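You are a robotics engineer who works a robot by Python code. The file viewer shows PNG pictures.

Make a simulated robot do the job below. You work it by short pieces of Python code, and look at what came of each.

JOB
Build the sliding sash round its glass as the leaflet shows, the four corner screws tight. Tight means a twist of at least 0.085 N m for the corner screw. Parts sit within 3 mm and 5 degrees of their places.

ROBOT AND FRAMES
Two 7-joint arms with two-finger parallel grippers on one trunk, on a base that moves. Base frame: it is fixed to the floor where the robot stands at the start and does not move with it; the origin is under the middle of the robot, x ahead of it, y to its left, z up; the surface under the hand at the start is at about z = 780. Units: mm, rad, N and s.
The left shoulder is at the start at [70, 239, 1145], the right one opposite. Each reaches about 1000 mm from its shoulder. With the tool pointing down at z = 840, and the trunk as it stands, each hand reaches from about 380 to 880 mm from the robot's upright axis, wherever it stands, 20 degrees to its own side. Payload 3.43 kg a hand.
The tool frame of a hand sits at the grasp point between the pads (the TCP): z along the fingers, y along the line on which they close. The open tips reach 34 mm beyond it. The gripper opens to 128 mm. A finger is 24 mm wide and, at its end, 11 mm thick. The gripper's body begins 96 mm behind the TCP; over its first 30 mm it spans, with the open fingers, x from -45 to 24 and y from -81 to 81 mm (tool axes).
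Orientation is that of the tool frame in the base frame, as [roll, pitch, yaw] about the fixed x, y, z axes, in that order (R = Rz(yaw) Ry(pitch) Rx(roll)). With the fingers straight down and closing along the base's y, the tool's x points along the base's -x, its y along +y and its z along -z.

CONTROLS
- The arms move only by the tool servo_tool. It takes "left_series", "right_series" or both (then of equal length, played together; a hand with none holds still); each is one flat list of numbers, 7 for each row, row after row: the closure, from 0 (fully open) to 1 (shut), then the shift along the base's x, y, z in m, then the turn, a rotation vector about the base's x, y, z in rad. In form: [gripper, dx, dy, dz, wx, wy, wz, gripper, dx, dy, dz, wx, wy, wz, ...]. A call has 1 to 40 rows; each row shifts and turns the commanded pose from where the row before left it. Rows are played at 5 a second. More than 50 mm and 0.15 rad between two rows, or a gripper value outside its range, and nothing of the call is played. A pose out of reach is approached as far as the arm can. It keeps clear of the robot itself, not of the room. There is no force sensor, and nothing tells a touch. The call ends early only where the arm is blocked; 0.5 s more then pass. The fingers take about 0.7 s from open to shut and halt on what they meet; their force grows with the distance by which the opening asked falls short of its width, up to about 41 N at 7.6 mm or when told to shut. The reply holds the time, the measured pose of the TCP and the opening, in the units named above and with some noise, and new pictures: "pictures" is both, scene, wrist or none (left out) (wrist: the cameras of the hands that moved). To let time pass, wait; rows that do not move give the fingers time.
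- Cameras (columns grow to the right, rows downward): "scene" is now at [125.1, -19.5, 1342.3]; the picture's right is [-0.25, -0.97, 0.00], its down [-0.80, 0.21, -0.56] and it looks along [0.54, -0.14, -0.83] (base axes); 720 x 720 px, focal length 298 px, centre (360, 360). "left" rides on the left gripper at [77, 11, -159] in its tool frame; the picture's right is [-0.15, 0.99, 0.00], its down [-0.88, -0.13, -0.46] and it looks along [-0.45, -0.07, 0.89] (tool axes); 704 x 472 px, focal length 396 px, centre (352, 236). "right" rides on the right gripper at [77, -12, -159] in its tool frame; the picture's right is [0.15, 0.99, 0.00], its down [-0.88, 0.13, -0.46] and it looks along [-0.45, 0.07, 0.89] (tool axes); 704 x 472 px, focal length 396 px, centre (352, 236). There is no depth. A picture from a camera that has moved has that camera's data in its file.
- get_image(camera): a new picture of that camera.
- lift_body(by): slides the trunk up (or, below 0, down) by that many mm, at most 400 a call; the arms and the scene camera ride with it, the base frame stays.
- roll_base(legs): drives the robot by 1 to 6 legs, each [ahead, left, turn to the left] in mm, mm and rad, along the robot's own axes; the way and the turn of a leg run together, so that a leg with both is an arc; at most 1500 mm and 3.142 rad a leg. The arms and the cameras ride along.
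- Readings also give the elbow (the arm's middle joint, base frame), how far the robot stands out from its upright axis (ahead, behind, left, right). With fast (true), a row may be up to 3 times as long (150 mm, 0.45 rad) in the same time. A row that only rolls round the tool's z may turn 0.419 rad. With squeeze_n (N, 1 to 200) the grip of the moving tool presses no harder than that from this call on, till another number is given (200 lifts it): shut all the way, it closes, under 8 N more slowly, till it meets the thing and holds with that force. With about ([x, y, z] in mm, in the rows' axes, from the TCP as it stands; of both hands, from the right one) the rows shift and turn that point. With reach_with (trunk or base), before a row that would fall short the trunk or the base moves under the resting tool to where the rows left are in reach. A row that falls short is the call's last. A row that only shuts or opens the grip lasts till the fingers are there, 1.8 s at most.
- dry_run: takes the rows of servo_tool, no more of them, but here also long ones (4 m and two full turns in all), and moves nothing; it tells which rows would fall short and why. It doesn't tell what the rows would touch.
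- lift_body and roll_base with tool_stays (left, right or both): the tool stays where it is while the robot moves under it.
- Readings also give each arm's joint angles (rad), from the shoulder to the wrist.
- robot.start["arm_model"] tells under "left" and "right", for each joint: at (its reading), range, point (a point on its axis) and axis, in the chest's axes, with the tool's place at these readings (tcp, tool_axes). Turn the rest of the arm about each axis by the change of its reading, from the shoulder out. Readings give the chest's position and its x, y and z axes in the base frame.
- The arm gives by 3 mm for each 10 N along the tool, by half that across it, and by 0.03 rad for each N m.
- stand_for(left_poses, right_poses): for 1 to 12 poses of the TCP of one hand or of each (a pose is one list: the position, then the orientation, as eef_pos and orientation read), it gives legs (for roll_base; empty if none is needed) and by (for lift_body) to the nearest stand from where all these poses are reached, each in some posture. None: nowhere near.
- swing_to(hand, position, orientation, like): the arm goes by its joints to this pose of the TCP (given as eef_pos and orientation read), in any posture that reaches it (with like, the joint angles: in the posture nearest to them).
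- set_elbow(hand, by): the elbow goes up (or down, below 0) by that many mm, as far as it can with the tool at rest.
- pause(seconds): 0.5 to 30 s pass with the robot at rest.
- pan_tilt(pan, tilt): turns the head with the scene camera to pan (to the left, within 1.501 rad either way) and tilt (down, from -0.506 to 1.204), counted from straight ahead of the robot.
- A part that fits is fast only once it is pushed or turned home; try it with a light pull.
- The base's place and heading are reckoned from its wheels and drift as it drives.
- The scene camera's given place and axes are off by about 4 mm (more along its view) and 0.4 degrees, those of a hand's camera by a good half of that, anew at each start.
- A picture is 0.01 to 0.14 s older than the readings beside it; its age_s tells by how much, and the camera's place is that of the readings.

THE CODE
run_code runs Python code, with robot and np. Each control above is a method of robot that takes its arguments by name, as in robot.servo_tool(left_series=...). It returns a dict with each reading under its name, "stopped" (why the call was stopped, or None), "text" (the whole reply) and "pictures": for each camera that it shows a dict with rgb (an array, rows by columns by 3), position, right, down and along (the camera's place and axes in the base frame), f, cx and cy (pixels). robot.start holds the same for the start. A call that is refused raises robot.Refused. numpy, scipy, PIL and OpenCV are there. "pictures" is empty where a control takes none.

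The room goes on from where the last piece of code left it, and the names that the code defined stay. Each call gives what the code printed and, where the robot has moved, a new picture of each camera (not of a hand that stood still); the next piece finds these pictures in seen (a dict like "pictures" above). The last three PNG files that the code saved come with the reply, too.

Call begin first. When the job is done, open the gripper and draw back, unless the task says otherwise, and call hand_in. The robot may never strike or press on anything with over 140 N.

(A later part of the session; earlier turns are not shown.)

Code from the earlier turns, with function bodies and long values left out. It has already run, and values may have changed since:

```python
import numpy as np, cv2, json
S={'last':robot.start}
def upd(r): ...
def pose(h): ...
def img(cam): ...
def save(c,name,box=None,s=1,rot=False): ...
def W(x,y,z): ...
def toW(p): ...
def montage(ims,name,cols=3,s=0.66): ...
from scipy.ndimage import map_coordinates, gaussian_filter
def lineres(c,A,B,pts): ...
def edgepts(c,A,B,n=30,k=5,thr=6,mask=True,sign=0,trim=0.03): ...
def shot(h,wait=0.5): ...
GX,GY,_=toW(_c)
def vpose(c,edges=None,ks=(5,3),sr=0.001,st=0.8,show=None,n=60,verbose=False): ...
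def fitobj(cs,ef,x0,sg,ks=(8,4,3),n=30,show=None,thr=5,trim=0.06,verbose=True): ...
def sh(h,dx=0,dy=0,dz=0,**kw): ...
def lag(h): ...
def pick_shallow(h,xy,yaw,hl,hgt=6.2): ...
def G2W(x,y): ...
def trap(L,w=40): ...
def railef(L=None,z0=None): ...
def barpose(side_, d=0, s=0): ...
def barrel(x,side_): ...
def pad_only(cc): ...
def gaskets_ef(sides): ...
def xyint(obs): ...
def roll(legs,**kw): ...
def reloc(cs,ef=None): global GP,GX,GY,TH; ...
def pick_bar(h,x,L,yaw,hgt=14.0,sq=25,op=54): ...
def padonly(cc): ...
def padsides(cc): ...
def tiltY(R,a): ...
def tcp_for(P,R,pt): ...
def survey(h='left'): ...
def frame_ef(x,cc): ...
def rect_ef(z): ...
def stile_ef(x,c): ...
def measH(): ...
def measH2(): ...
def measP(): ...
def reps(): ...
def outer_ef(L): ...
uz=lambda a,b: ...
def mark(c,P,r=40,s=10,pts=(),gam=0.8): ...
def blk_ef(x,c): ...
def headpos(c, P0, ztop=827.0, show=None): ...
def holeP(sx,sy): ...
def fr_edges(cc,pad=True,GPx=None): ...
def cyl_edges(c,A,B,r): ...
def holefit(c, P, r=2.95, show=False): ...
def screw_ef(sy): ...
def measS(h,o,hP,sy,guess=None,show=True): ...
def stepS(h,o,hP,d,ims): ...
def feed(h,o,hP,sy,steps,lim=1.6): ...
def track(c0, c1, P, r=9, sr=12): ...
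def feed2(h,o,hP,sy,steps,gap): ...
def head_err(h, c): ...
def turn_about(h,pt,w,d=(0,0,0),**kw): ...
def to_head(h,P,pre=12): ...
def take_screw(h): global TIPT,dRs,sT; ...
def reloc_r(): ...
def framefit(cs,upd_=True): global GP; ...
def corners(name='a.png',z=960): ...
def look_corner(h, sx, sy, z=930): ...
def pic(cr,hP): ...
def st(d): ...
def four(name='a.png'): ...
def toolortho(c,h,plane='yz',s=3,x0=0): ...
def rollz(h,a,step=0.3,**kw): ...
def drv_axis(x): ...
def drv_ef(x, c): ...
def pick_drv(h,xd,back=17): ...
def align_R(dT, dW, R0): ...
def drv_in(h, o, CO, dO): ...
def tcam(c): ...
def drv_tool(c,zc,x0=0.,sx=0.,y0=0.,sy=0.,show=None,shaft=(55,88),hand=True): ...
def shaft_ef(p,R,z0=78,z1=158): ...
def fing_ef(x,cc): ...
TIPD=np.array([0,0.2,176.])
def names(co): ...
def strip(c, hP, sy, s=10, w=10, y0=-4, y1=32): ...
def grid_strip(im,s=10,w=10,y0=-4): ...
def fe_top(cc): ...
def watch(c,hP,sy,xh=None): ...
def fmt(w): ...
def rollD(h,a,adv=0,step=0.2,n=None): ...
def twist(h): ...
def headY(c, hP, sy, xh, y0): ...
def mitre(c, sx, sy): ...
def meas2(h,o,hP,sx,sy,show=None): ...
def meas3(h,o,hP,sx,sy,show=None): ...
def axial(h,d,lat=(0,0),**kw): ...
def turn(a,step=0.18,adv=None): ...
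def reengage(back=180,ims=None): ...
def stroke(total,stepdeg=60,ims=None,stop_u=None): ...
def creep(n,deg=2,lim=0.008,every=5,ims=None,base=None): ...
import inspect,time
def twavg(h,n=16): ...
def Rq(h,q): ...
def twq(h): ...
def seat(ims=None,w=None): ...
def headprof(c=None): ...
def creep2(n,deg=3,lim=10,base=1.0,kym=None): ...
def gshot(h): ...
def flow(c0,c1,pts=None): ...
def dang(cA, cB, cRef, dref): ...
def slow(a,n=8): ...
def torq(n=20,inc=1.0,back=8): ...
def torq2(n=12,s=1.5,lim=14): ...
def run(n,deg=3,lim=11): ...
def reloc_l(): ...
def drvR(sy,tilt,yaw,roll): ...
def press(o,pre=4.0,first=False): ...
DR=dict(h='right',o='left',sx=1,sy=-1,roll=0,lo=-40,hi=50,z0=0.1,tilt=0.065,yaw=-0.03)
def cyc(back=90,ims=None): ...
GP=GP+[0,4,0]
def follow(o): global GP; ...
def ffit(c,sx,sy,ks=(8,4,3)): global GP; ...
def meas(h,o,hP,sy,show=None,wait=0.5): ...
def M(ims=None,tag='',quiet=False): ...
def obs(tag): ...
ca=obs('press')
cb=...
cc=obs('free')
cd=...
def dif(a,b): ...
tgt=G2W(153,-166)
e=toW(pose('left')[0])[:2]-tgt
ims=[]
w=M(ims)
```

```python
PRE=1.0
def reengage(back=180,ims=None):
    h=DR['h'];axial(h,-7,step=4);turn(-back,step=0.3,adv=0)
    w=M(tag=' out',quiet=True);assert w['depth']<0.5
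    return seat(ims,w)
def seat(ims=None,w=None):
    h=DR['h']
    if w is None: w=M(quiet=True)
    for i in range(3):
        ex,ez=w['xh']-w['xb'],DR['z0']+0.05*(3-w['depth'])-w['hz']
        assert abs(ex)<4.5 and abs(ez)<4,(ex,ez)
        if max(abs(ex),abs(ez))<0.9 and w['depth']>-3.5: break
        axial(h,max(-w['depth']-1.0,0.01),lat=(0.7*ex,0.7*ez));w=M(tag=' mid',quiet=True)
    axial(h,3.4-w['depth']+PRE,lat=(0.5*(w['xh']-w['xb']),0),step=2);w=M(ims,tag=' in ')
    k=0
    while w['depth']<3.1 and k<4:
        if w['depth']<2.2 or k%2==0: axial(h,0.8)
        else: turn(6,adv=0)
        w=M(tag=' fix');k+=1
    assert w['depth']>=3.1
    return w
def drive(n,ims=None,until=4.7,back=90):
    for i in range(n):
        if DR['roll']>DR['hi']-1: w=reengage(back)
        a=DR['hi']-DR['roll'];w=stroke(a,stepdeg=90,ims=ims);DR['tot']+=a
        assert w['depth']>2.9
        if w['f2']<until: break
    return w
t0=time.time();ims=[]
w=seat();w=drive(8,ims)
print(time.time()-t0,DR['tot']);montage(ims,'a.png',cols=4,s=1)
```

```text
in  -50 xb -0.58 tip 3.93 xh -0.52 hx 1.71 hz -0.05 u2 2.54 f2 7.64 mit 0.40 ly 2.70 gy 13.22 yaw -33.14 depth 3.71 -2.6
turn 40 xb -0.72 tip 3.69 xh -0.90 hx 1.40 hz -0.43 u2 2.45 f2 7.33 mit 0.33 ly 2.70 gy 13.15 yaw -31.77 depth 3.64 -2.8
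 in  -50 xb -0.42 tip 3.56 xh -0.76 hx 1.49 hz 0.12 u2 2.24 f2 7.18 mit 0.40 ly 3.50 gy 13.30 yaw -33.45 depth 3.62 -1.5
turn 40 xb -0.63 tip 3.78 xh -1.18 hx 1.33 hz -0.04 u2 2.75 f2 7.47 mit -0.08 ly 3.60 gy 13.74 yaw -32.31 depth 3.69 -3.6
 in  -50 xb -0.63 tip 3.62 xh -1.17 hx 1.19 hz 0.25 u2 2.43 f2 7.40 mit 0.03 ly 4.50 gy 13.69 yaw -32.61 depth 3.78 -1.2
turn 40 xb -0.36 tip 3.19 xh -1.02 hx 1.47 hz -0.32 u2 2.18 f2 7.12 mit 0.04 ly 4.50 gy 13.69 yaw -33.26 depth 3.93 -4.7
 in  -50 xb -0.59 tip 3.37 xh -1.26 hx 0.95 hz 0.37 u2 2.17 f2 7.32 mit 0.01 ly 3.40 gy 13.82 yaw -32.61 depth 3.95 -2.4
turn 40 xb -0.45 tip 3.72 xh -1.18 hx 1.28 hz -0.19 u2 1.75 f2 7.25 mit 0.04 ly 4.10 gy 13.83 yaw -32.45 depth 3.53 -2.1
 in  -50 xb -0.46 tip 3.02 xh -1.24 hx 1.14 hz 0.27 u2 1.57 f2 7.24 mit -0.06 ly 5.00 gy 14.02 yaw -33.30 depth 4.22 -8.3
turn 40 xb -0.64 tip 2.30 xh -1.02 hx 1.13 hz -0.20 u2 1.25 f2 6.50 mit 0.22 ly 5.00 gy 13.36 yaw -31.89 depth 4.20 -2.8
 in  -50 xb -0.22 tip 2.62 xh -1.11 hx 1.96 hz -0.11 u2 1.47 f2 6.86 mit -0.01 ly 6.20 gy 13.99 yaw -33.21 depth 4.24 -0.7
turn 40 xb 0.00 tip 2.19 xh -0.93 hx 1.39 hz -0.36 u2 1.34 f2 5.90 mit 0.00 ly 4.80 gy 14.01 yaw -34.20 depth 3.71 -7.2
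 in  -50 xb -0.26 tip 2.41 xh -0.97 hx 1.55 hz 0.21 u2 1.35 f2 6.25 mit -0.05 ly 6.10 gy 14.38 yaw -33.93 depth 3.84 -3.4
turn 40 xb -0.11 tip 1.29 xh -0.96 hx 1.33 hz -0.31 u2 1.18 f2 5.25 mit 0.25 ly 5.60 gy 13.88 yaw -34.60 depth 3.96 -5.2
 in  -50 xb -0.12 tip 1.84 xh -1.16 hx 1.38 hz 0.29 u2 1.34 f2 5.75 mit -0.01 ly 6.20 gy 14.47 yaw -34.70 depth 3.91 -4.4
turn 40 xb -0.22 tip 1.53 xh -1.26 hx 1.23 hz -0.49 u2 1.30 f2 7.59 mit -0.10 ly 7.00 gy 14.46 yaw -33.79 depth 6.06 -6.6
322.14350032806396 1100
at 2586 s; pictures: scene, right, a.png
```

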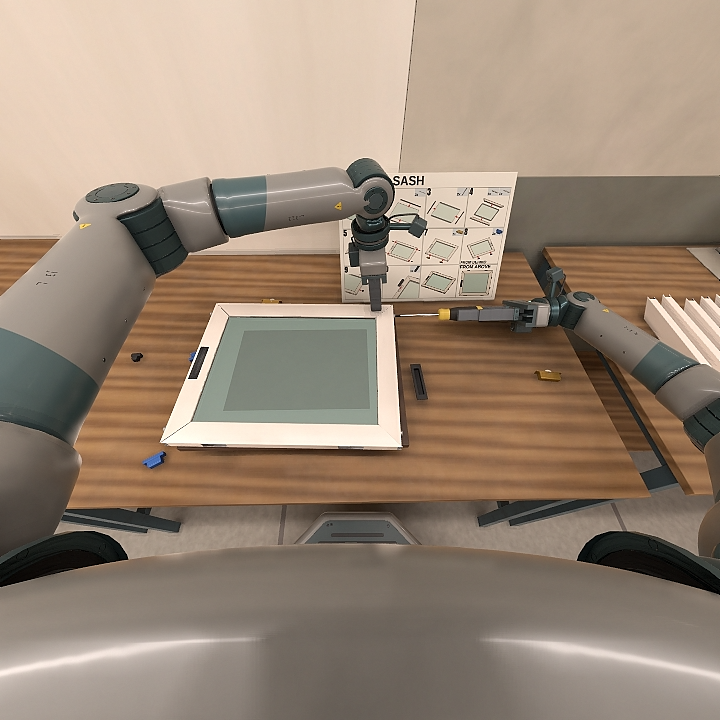

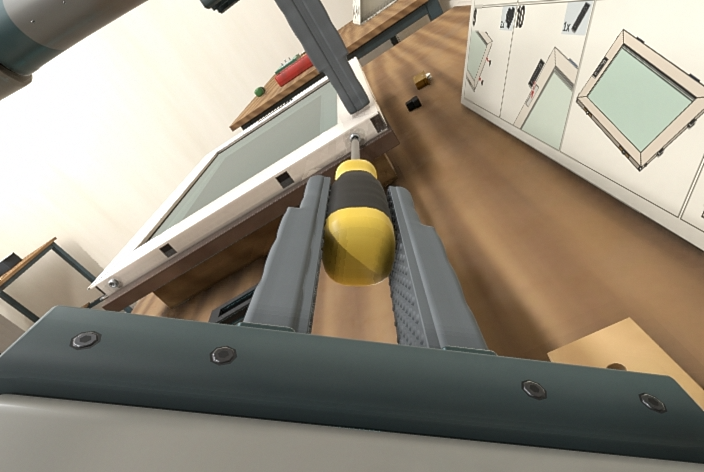

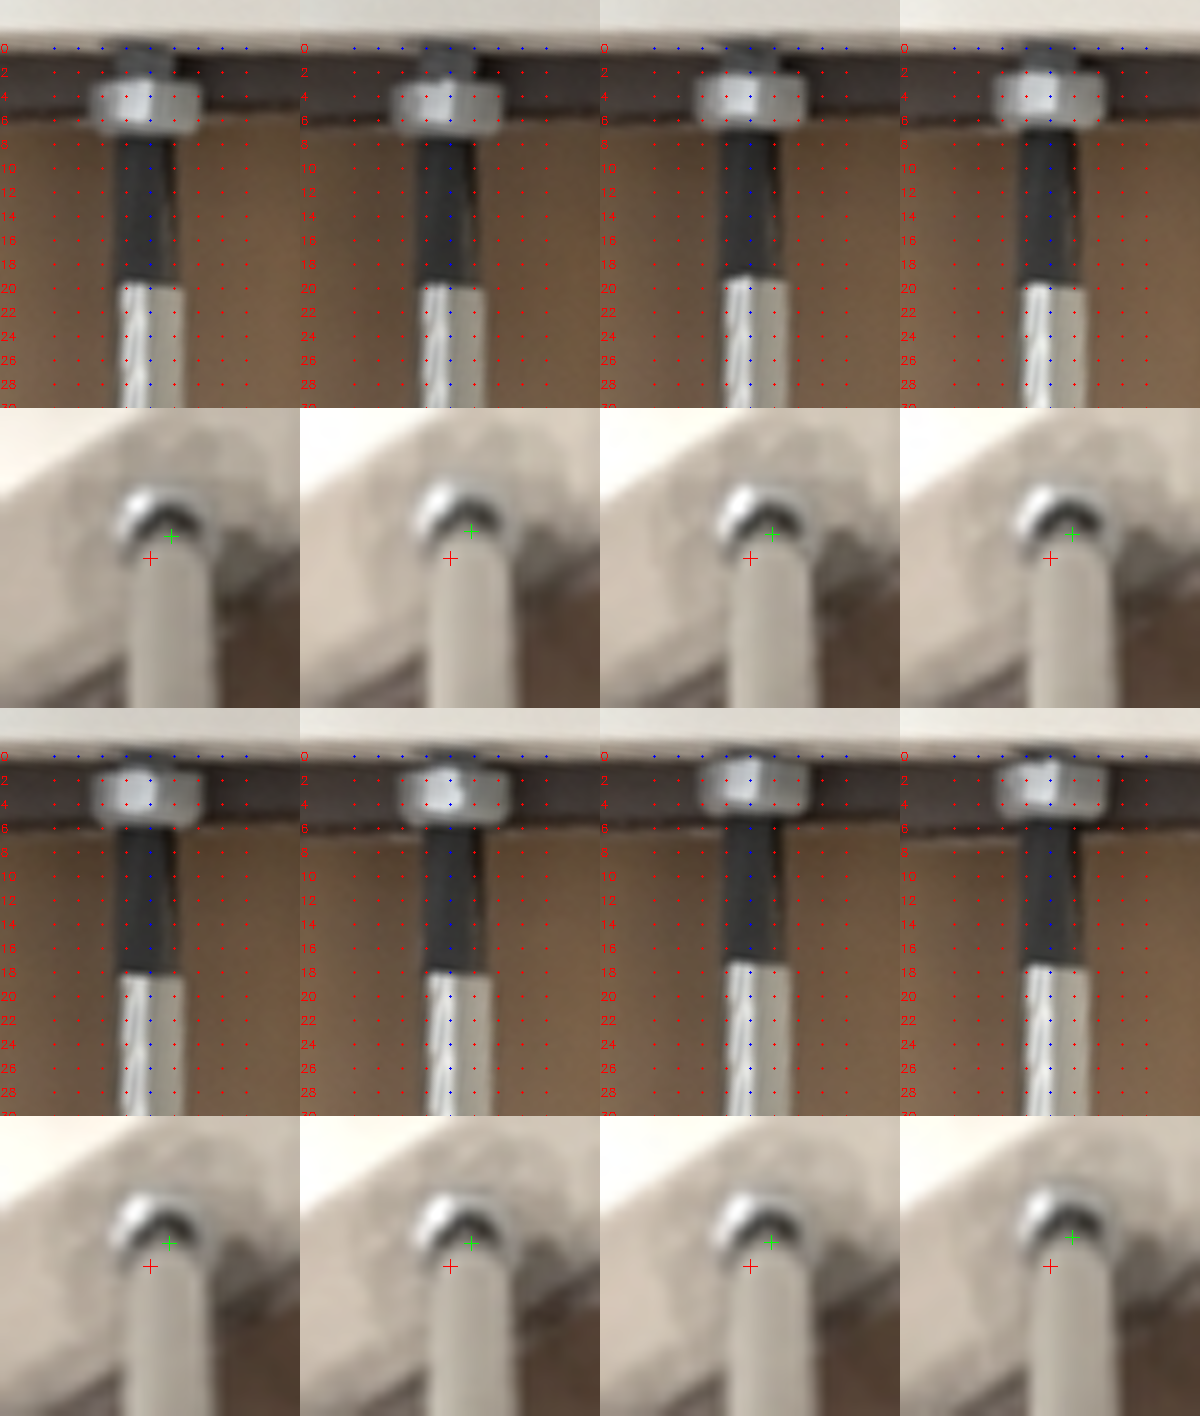

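```python
def headY(c,hP,sy,xh,y0):
    s=20;im=strip(c,hP,sy,s=s,w=10,y0=-4,y1=16).astype(float);Y=np.arange(im.shape[0])/s-4+0.05;X=np.arange(im.shape[1])/s-10
    cols=(abs(X-xh)>3.1)&(abs(X-xh)<3.8);g=-np.gradient(gaussian_filter(im[:,cols,2].mean(1),2))
    k=np.where((Y>2.6)&(Y<13))[0];j=k[g[k].argmax()];sl=slice(max(j-14,0),j+15);w=np.maximum(g[sl]-0.4*g[j],0);f=float(w@Y[sl]/w.sum())+0.15
    return f-4.2,f
w=M()
def tighten(nstr,deg=4,back=90,ims=None,lim=10):
    h=DR['h']
    for s_ in range(nstr):
        if DR['roll']+deg>DR['hi']+0.01:
            w=reengage(back)
        L=[];op=S['last'][h+'_opening'];st=False;r0=DR['roll']
        while DR['roll']<DR['hi']-0.01:
            a=min(deg,DR['hi']-DR['roll']);turn(a,adv=0);DR['tot']+=a;L.append(twist(h)[2]*1000)
            ref=np.median(L[-9:-1]) if len(L)>3 else DR.get('ref',L[0])
            if ref-L[-1]>lim or S['last'][h+'_opening']>op+0.15: st=True;break
        if not st: DR['ref']=np.median(L[-8:])
        print('   ',DR['tot'],np.round(L).astype(int).tolist(),S['last'][h+'_opening']);w=M(ims,' end')
        if st: print('STALL?');return True
        assert w['depth']>2.8
    return False
t0=time.time();ims=[];st=tighten(6,ims=ims);print(time.time()-t0);montage(ims,'a.png',cols=3,s=1)
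```

```text
40 xb 0.07 tip 1.59 xh -0.97 hx 1.02 hz -1.34 u2 1.29 f2 5.49 mit -0.04 ly 6.90 gy 14.79 yaw -35.86 depth 3.90 -6.6
 in  -50 xb -0.19 tip 1.54 xh -1.35 hx 1.43 hz 0.15 u2 1.23 f2 5.43 mit -0.07 ly 7.60 gy 14.66 yaw -35.26 depth 3.89 -4.3
    1190 [-6, -6, -14, -7, -4, -10, -5, -12, -11, -6, -6, -12, -12, -10, -8, -7, -12, -10, -10, -8, -7, -10, -10] 28.6
 end 40 xb -0.16 tip 1.02 xh -0.96 hx 1.43 hz -0.41 u2 0.71 f2 4.91 mit -0.02 ly 6.50 gy 14.73 yaw -35.42 depth 3.89 -9.6
 in  -50 xb 0.00 tip 1.50 xh -1.03 hx 1.77 hz 0.07 u2 0.83 f2 5.03 mit -0.09 ly 6.90 gy 15.03 yaw -36.49 depth 3.53 -2.5
    1280 [-8, -12, -7, -12, -10, -6, -11, -6, -11, -5, -9, -6, -10, -7, -11, -10, -8, -7, -8, -6, -12, -7, -10] 28.6
 end 40 xb 0.14 tip 0.50 xh -1.05 hx 1.17 hz -1.06 u2 0.13 f2 4.33 mit 0.09 ly 5.10 gy 14.87 yaw -37.07 depth 3.83 -10.6
 in  -50 xb 0.09 tip 0.60 xh -1.08 hx 1.48 hz 0.07 u2 0.31 f2 4.51 mit 0.02 ly 7.90 gy 15.11 yaw -37.79 depth 3.91 -8.2
    1370 [-14, -11, -10, -14, -10, -10, -11, -11, -11, -11, -8, -14, -8, -15, -12, -12, -9, -7, -15, -14, -14, -8, -10] 28.6
 end 40 xb 0.14 tip 0.40 xh -1.12 hx 0.88 hz -0.83 u2 -0.01 f2 4.19 mit -0.08 ly 6.60 gy 15.57 yaw -39.17 depth 3.79 -8.2
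 in  -50 xb 0.32 tip 0.40 xh -1.19 hx 2.07 hz -0.13 u2 -0.05 f2 4.15 mit -0.14 ly 6.70 gy 15.49 yaw -39.36 depth 3.75 -7.3
    1460 [-14, -10, -15, -13, -8, -14, -12, -8, -9, -15, -13, -11, -10, -12, -13, -9, -12, -12, -13, -6, -14, -12, -9] 28.6
 end 40 xb 0.48 tip -0.00 xh -1.17 hx 0.86 hz -0.78 u2 -0.45 f2 3.75 mit -0.08 ly 7.00 gy 15.87 yaw -40.92 depth 3.75 -9.2
 in  -50 xb -0.16 tip -0.13 xh -0.81 hx 1.94 hz -0.38 u2 -0.40 f2 3.80 mit -0.12 ly 7.30 gy 14.99 yaw -37.02 depth 3.93 -10.0
    1550 [-16, -14, -14, -10, -9, -13, -9, -14, -15, -13, -10, -16, -11, -15, -11, -9, -17, -15, -11, -13, -12, -12, -13] 28.6
 end 40 xb -0.40 tip 0.27 xh -1.21 hx 0.44 hz -1.49 u2 -0.41 f2 3.79 mit -0.32 ly 6.50 gy 17.32 yaw -40.68 depth 3.52 -10.8
 in  -50 xb -0.80 tip 0.47 xh -1.42 hx 3.16 hz -1.08 u2 -0.26 f2 3.94 mit -0.40 ly 7.30 gy 15.06 yaw -34.66 depth 3.47 -10.8
    1640 [-9, -14, -12, -12, -16, -14, -7, -17, -12, -15, -14, -14, -12, -16, -12, -8, -13, -11, -9, -13, -13, -11, -12] 28.6
 end 40 xb -0.88 tip 0.49 xh -1.07 hx 0.18 hz -1.45 u2 0.08 f2 4.28 mit -0.35 ly 7.00 gy 14.90 yaw -33.79 depth 3.79 -11.0
591.5836653709412
at 2730 s; pictures: scene, a.png
```

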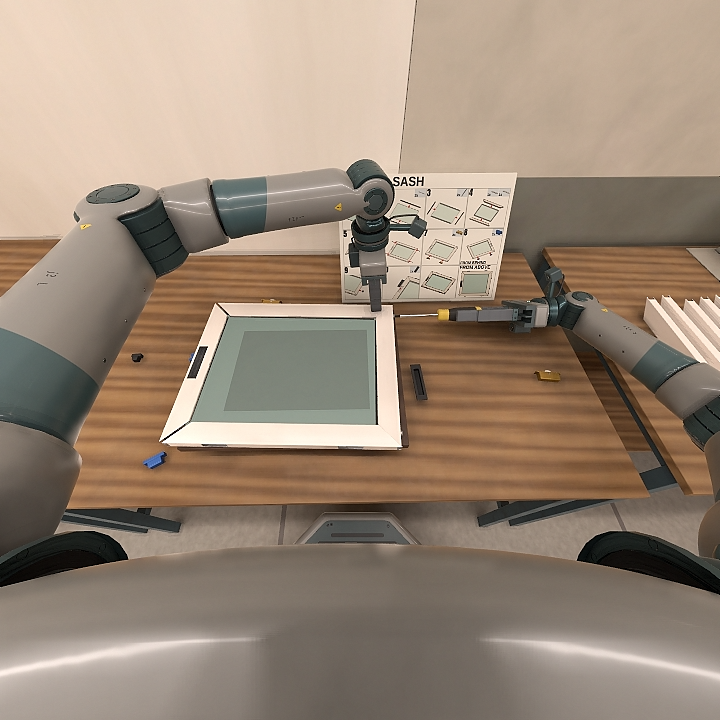

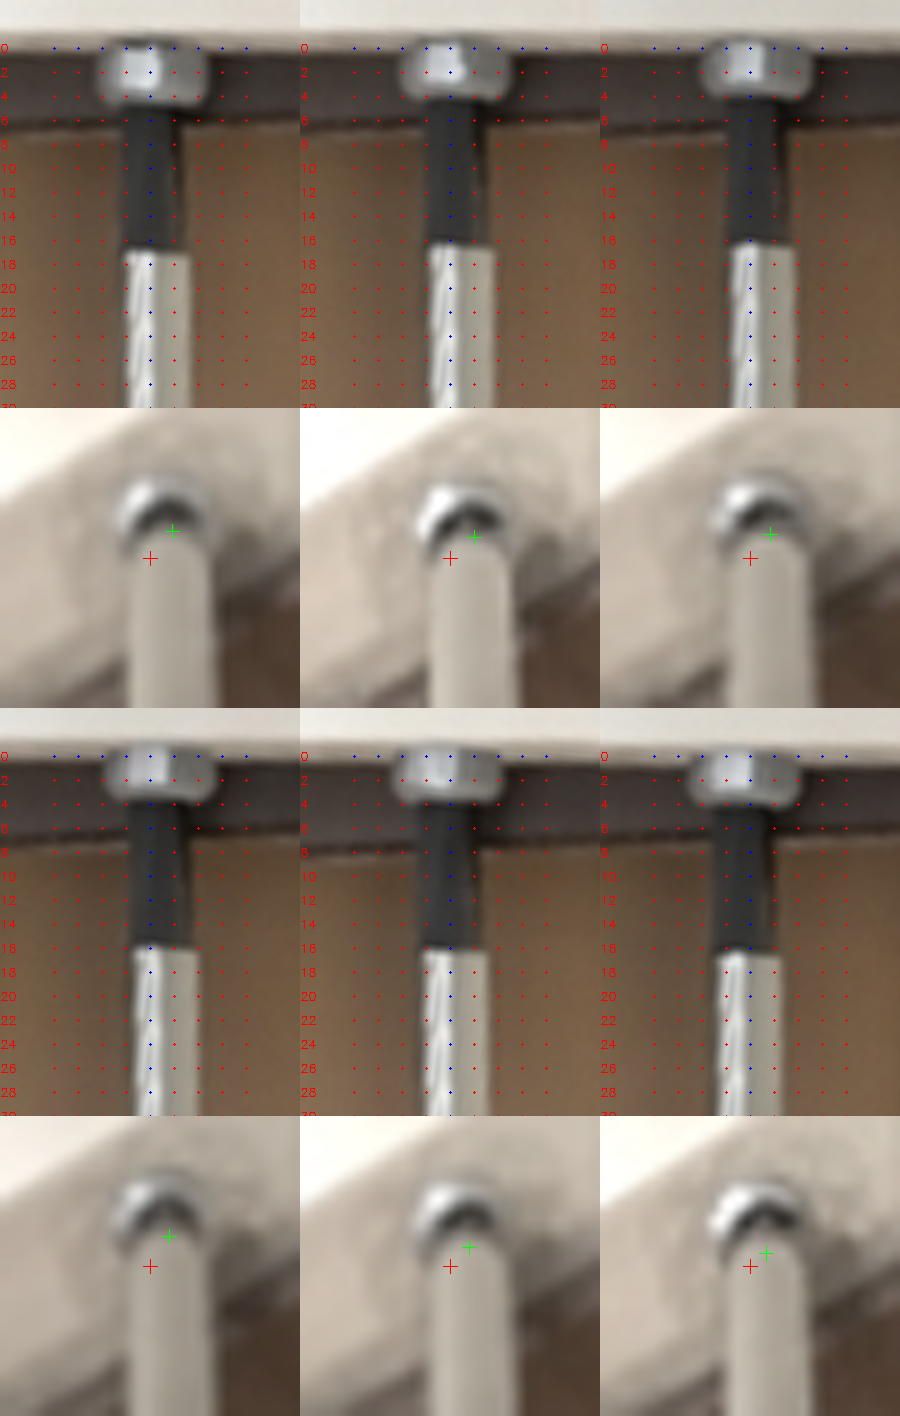

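```python
s=img('scene');save(s,'a.png',box=(145,285,425,465),s=5)
c=shot('left',0);save(c,'b.png',box=(250,40,704,340),s=3)
save(shot('right',0),'c.png',box=(60,20,460,340),s=3)
```

```text
at 2735 s; pictures: a.png, b.png, c.png
```

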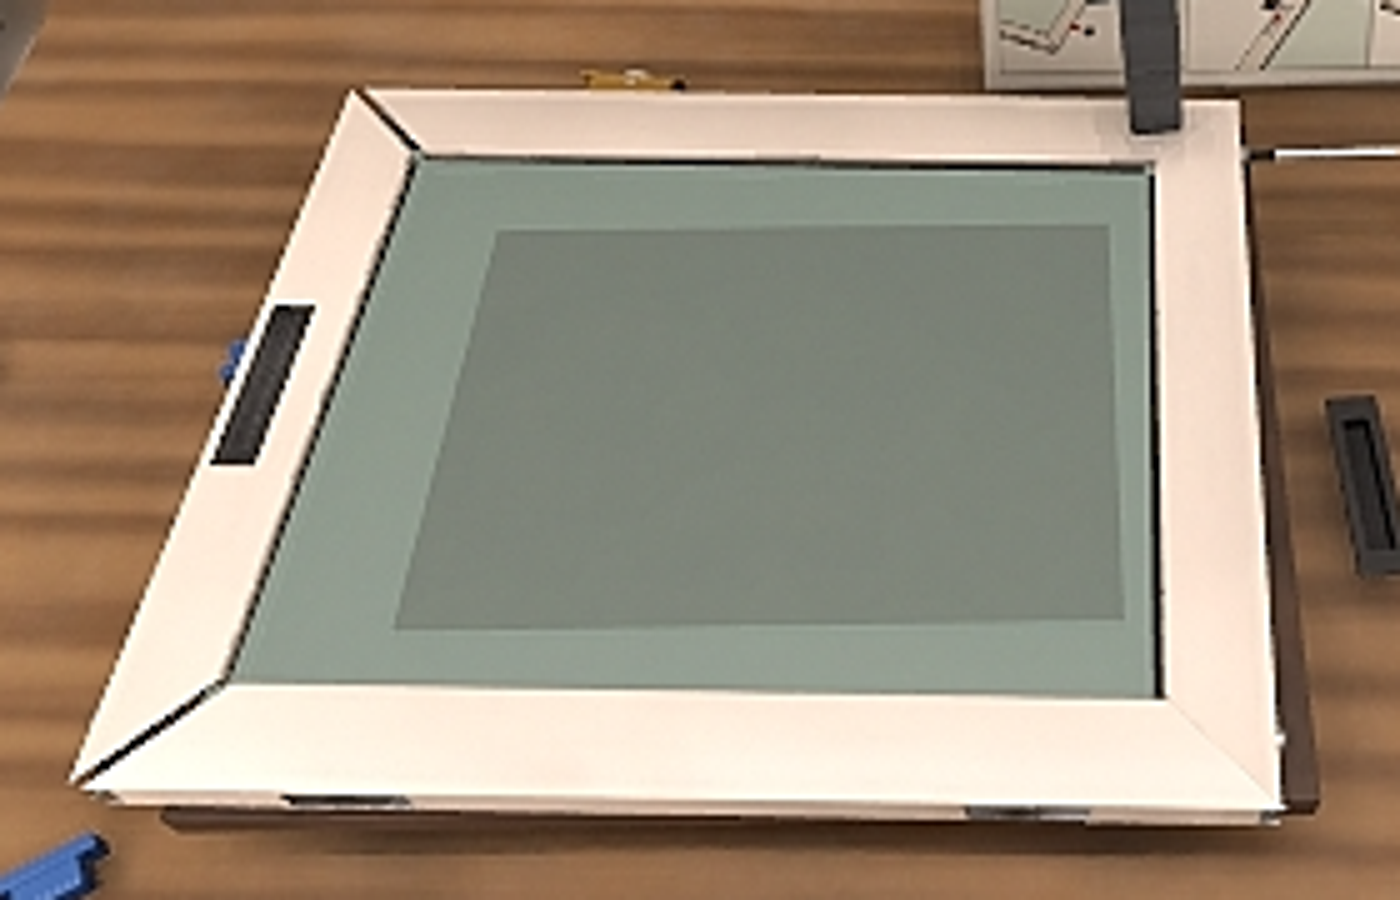

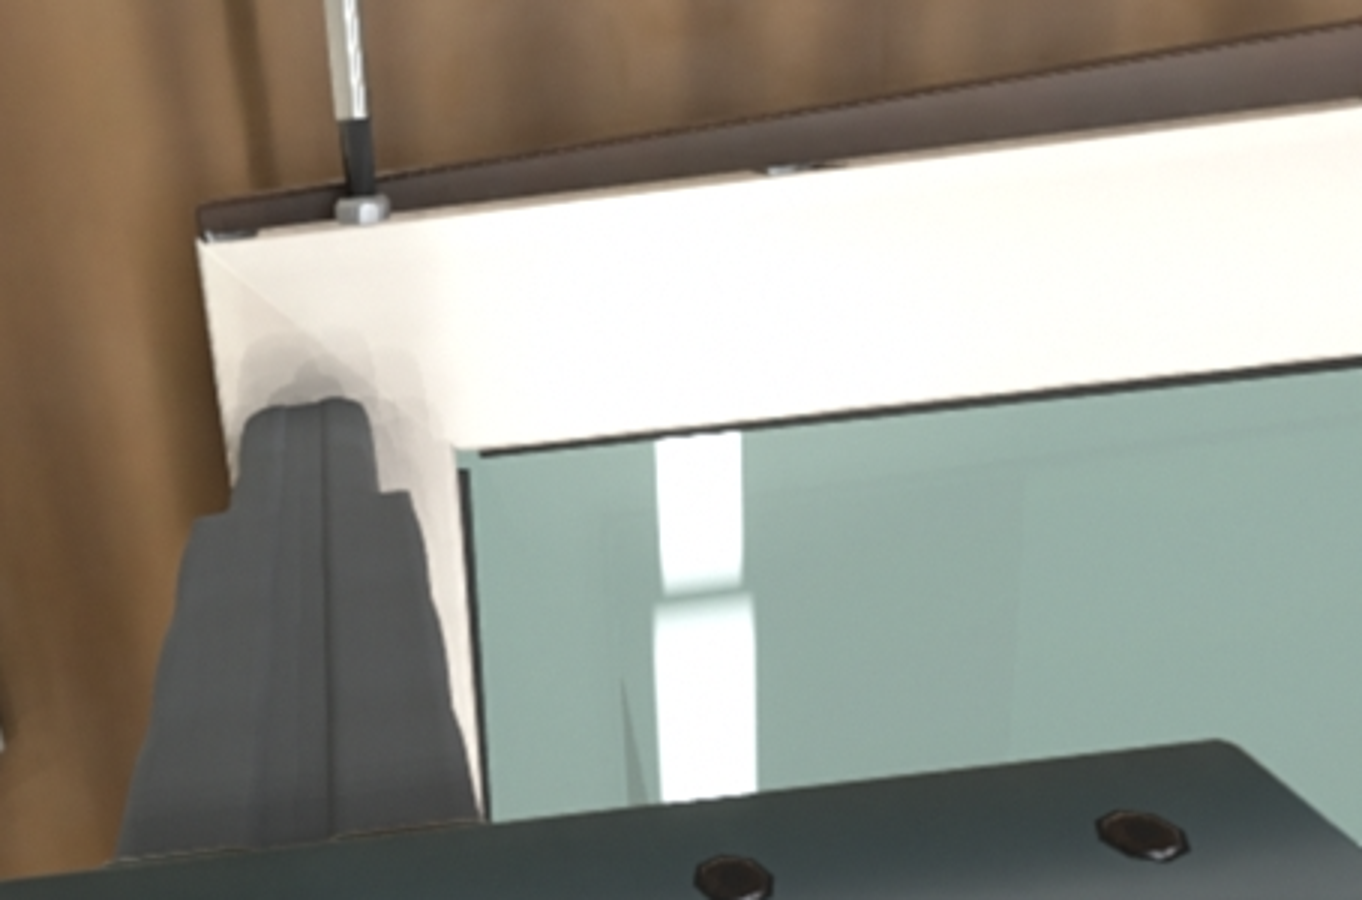

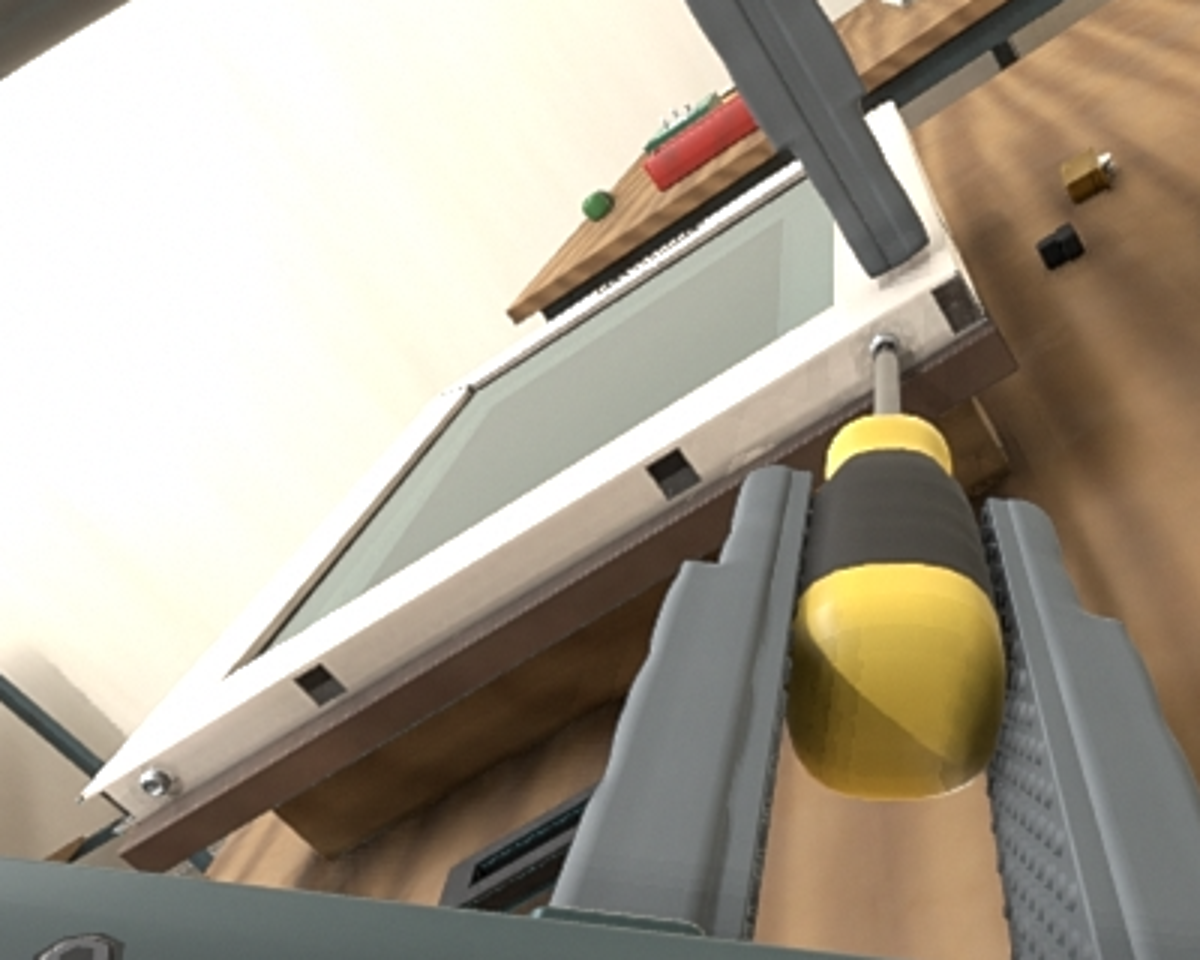

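```python
t0=time.time();ims=[];st=tighten(4,deg=5,ims=ims);print(time.time()-t0);montage(ims,'a.png',cols=4,s=1)
```

```text
in  -50 xb 0.44 tip 1.60 xh -0.98 hx 3.83 hz -0.97 u2 0.03 f2 4.23 mit -0.15 ly 7.10 gy 14.29 yaw -36.27 depth 2.63 -10.1
 fix -50 xb 0.57 tip 1.13 xh -1.02 hx 4.09 hz -1.32 u2 -0.17 f2 4.03 mit -0.16 ly 8.90 gy 14.86 yaw -34.90 depth 2.90 -10.2
 fix -44 xb 0.81 tip 1.12 xh -1.01 hx 3.93 hz -1.56 u2 -0.40 f2 3.80 mit -0.15 ly 8.50 gy 15.75 yaw -38.82 depth 2.68 -14.7
 fix -44 xb 0.72 tip 1.07 xh -1.31 hx 3.89 hz -1.77 u2 -0.43 f2 3.77 mit -0.16 ly 8.80 gy 15.88 yaw -38.74 depth 2.70 -13.4
 fix -38 xb 0.54 tip 0.88 xh -1.23 hx 3.16 hz -1.69 u2 -0.59 f2 3.61 mit -0.21 ly 7.30 gy 16.06 yaw -36.57 depth 2.73 -15.8
Traceback (most recent call last):
  File "code245", line 1, in <module>
    t0=time.time();ims=[];st=tighten(4,deg=5,ims=ims);print(time.time()-t0);montage(ims,'a.png',cols=4,s=1)
                             ~~~~~~~^^^^^^^^^^^^^^^^^
  File "code243", line 11, in tighten
    w=reengage(back)
  File "code242", line 5, in reengage
    return seat(ims,w)
  File "code242", line 20, in seat
    assert w['depth']>=3.1
           ^^^^^^^^^^^^^^^
AssertionError
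at 2752 s; pictures: scene, right
```

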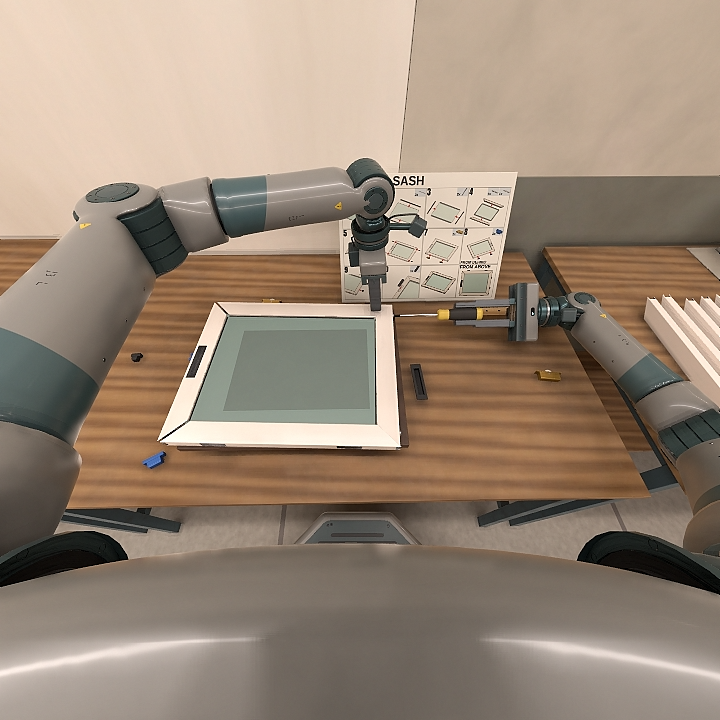

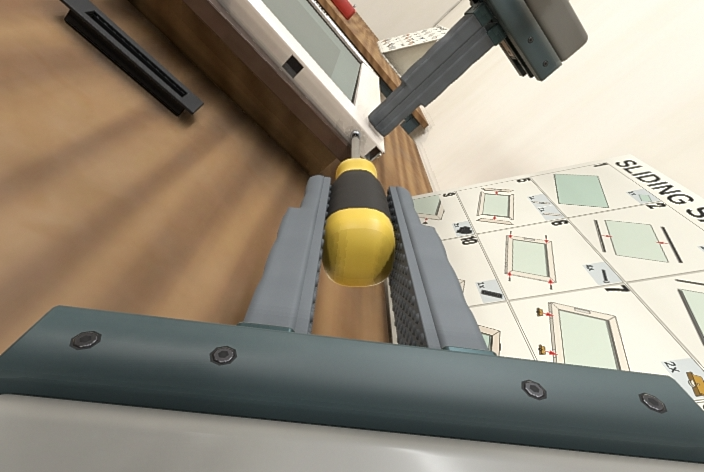

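```python
ims=[];w=M(ims);axial('right',-8,step=4);turn(-12,adv=0);w=M(ims)
axial('right',-w['depth']-1.5,lat=(0.8*(w['xh']-w['xb']),0.7*(-0.1-w['hz'])));w=M(ims)
montage(ims,'a.png',cols=3,s=1.3)
```

```text
-38 xb -0.15 tip 0.90 xh -1.33 hx 2.91 hz -1.75 u2 -0.73 f2 3.47 mit -0.41 ly 7.10 gy 16.10 yaw -34.97 depth 2.57 -15.8
 -50 xb -0.36 tip 7.97 xh -0.58 hx 3.72 hz -0.22 u2 -0.25 f2 3.95 mit -0.50 ly 7.20 gy 15.18 yaw -34.28 depth -4.02 -14.5
 -50 xb -0.93 tip 4.88 xh -0.92 hx 2.66 hz -0.42 u2 -0.18 f2 4.02 mit -0.42 ly 5.80 gy 15.09 yaw -34.34 depth -0.86 -14.5
at 2761 s; pictures: scene, right, a.png
```

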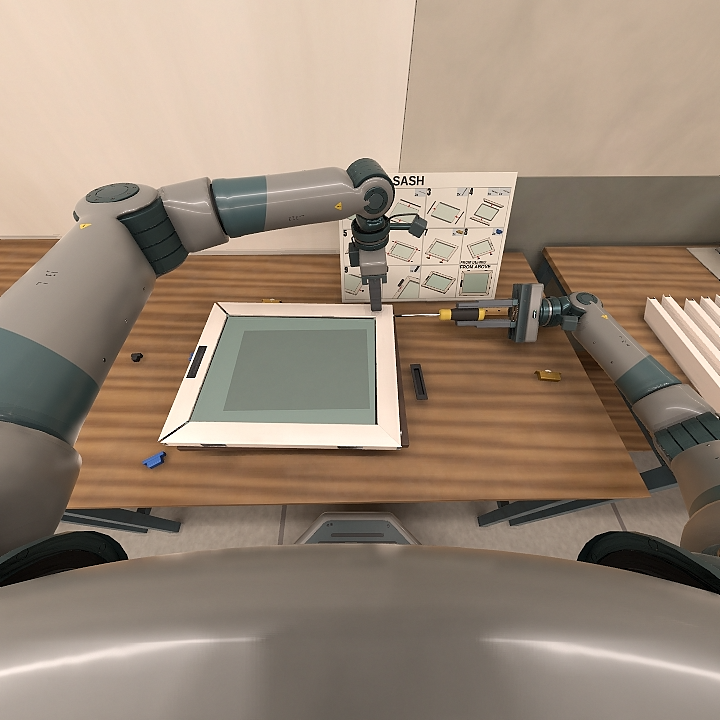

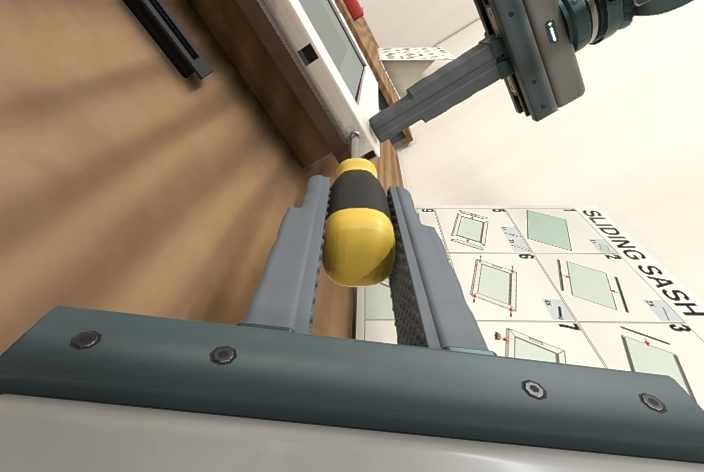

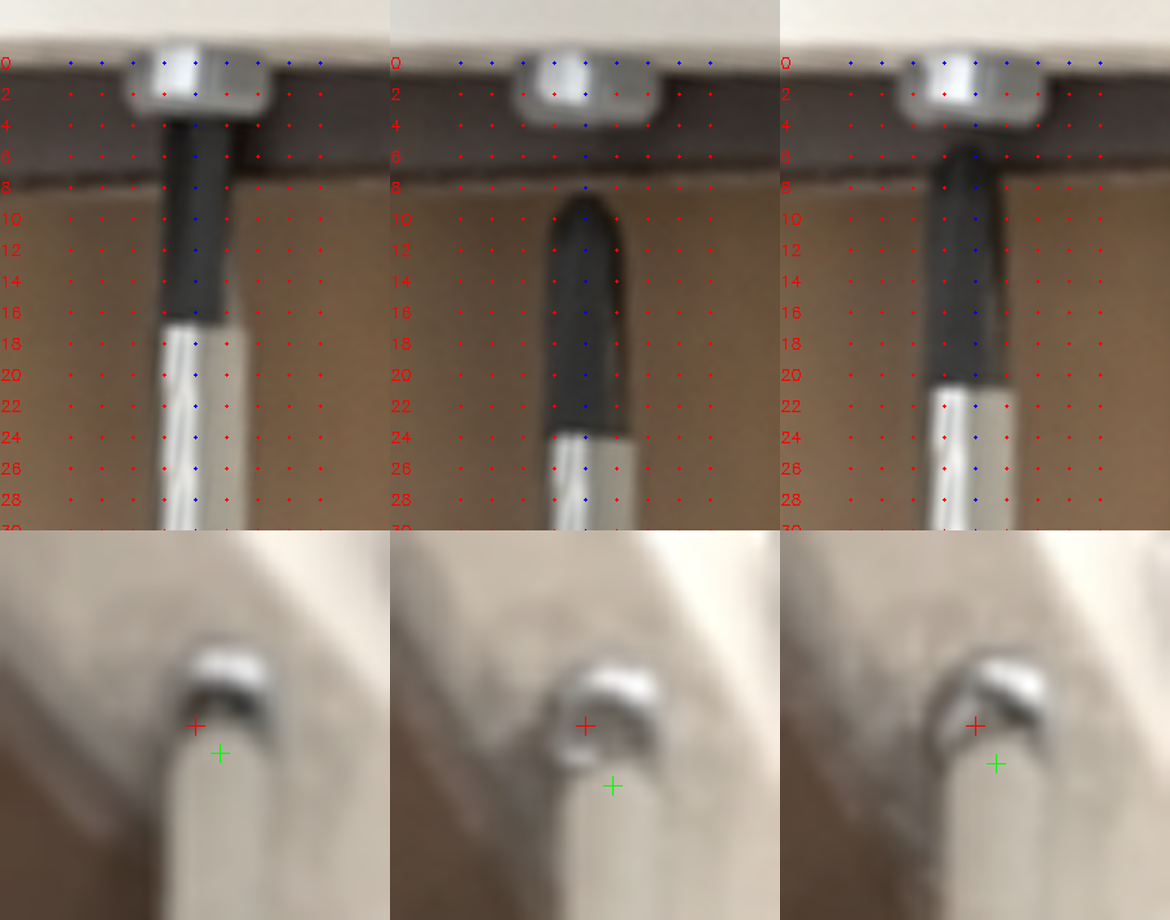

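```python
TIPD=np.array([1.7,0.2,176.]);x=drv_tool(shot('right',0),71.5)
axial('right',-4);ims=[];w=M(ims)
for i in range(2): turn(45,adv=0);w=M(ims)
turn(-90,adv=0,step=0.3);w=M(ims)
montage(ims,'a.png',cols=4,s=1.2)
```

```text
y at handle 0.24, at tip -0.02, slope -0.0015 [ 3.08 15.73]
 -50 xb -0.36 tip 8.09 xh -0.75 hx 1.45 hz 0.38 u2 0.25 f2 4.45 mit -0.14 ly 6.80 gy 14.03 yaw -36.87 depth -3.64 -14.5
 -5 xb -0.08 tip 7.58 xh -0.39 hx -0.37 hz -0.07 u2 0.47 f2 4.67 mit -0.23 ly 6.30 gy 13.89 yaw -35.23 depth -2.91 -14.7
 40 xb -1.99 tip 7.74 xh -0.63 hx -2.94 hz -1.10 u2 0.16 f2 4.36 mit -0.25 ly 6.00 gy 13.79 yaw -34.47 depth -3.38 -13.0
 -50 xb -0.07 tip 7.68 xh -0.36 hx 1.49 hz 0.48 u2 0.31 f2 4.51 mit -0.30 ly 6.80 gy 13.44 yaw -32.09 depth -3.17 -11.3
at 2775 s; pictures: scene, right, a.png
```

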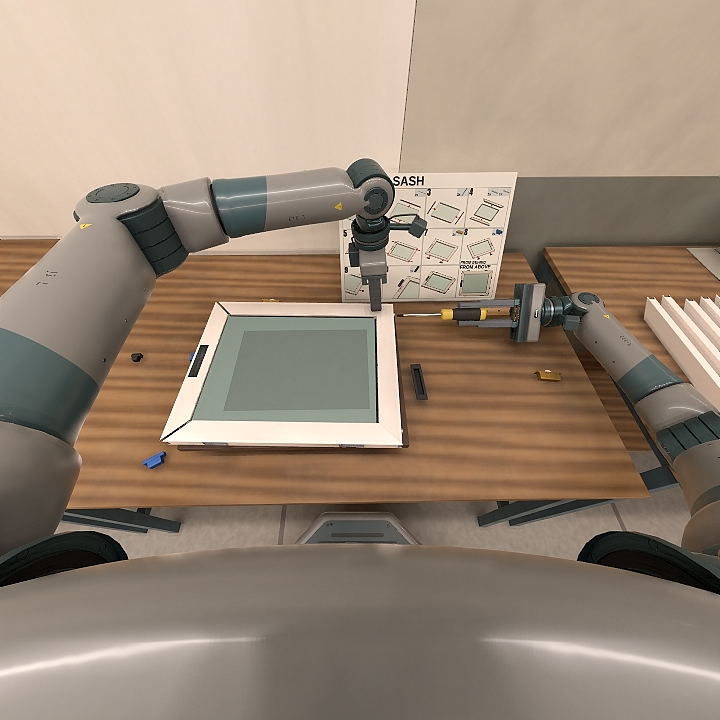

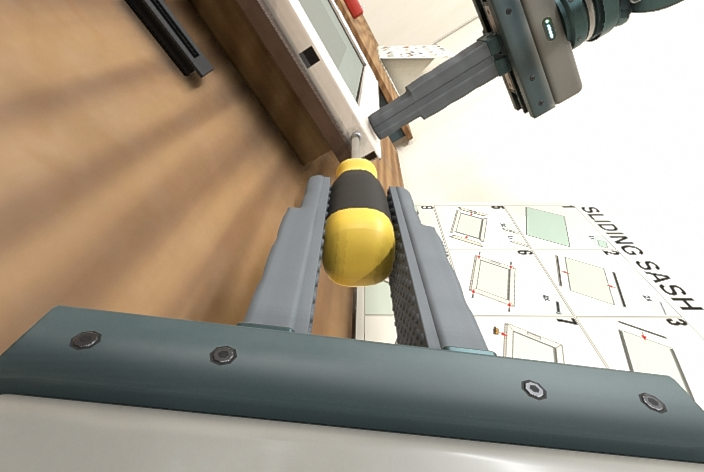

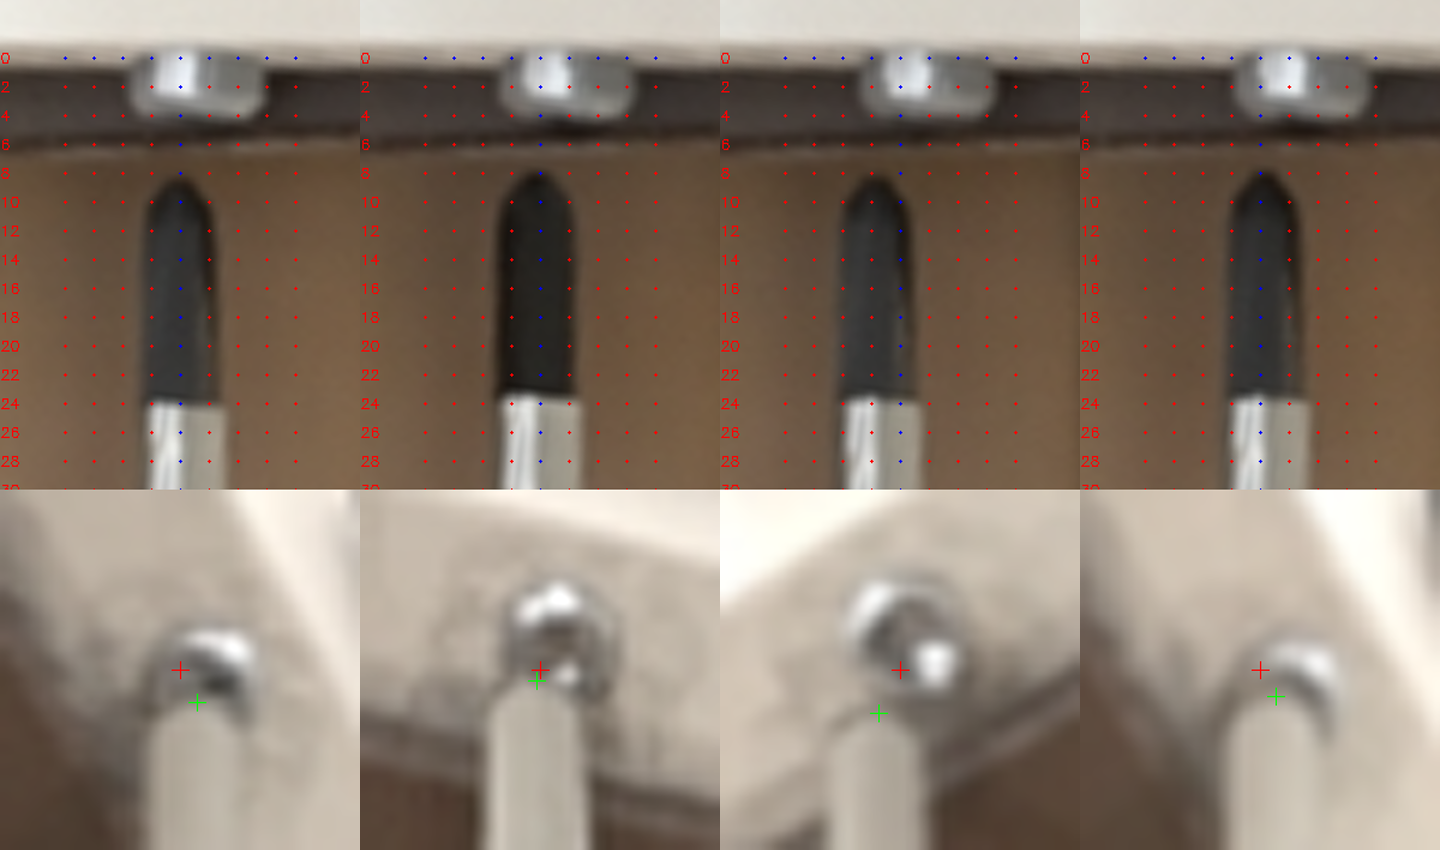

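```python
def headX(c,hP,sy,f):
    s=10;im=strip(c,hP,sy,s=s,w=14,y0=-4,y1=16).astype(float);Y=np.arange(im.shape[0])/s-4;X=np.arange(im.shape[1])/s-14
    p=np.minimum(im[(Y>max(f-2.8,1.6))&(Y<f-0.9),:,2].mean(0),115);g=np.gradient(gaussian_filter(p,2.5))
    best=None
    for wd in (90,92,94,96):
        sc=g[:-wd]-g[wd:];j=sc.argmax()
        if best is None or sc[j]>best[0]: best=(sc[j],X[j]+wd/20)
    return best[1]
def meas3(h,o,hP,sx,sy,show=None):
    co_=shot(o,0.5);DR['ok']=ffit(co_,sx,sy);hP=holeP(sx,sy)
    ch=vpose(shot(h,0),fr_edges,sr=0.002,st=1.5)
    w=watch(co_,hP,sy);f=DR.get('f2',9.5)
    for i in range(2):
        w['xh']=headX(co_,hP,sy,f);_,f=headY(co_,hP,sy,w['xh'],f)
    w['f2']=DR['f2']=f;w['ly']=sy*lag(h)[1]
    T=ch['tcp'][0]+ch['tcp'][1]@TIPD
    if 'tip' in w:
        Tw=toW(T)-hP;Cm=toW(ch['position'])-hP;k=(sy*w['tip']-Cm[1])/(Tw[1]-Cm[1]);Q=Cm+k*(Tw-Cm);w['hz']=Q[2]
    if show is not None:
        P=W(*hP)+W(w['xh'],sy*f,0);g=grid_strip(strip(co_,hP,sy,s=12,w=12.5,y1=30),s=12,w=12.5)
        for x_,y_,col in ((w['xh'],f,(0,255,0)),(w.get('xb',0),w.get('tip',0),(255,255,0))): cv2.drawMarker(g,(int((x_+12.5)*12),int((y_+4)*12)),col,cv2.MARKER_CROSS,14,1)
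        show.append(np.vstack([g,mark(ch,P,r=15,s=10,pts=[(T,(0,255,0)),(P,(255,0,0))])]))
    for k in ('face','under','hy'): w.pop(k,None)
    GP[0]+=0.7*w['xh']
    return w
DR['f2']=4.3;ims=[]
w=M(ims)
sh('left',0,0,9,quiet=True,step=9)
e=toW(pose('left')[0])[:2]-G2W(153,-166);print(e);sh('left',-e[0],-e[1],0,quiet=True)
press('left',pre=6,first=True)
w=M(ims);w=M(ims);montage(ims,'a.png',cols=3,s=1.2)
```

```text
-50 xb -0.21 tip 7.66 xh 2.90 f2 4.24 ly 6.90 hz 0.99 gy 13.19 yaw -31.24 depth -3.42 -11.3
[-2.6338 -0.5053]
press off [ 0.8 -1.6 -0.3] z [np.float64(895.1), np.float64(893.2)] lag [ 2.5 -2.   5.5]
 -50 xb 0.32 tip 7.11 xh 0.60 f2 4.33 ly 6.80 hz 1.06 gy 12.87 yaw -36.42 depth -2.78 -11.3
 -50 xb -0.25 tip 7.20 xh 0.30 f2 4.34 ly 6.90 hz 1.19 gy 12.73 yaw -36.07 depth -2.86 -11.3
at 2784 s; pictures: scene, a.png
```

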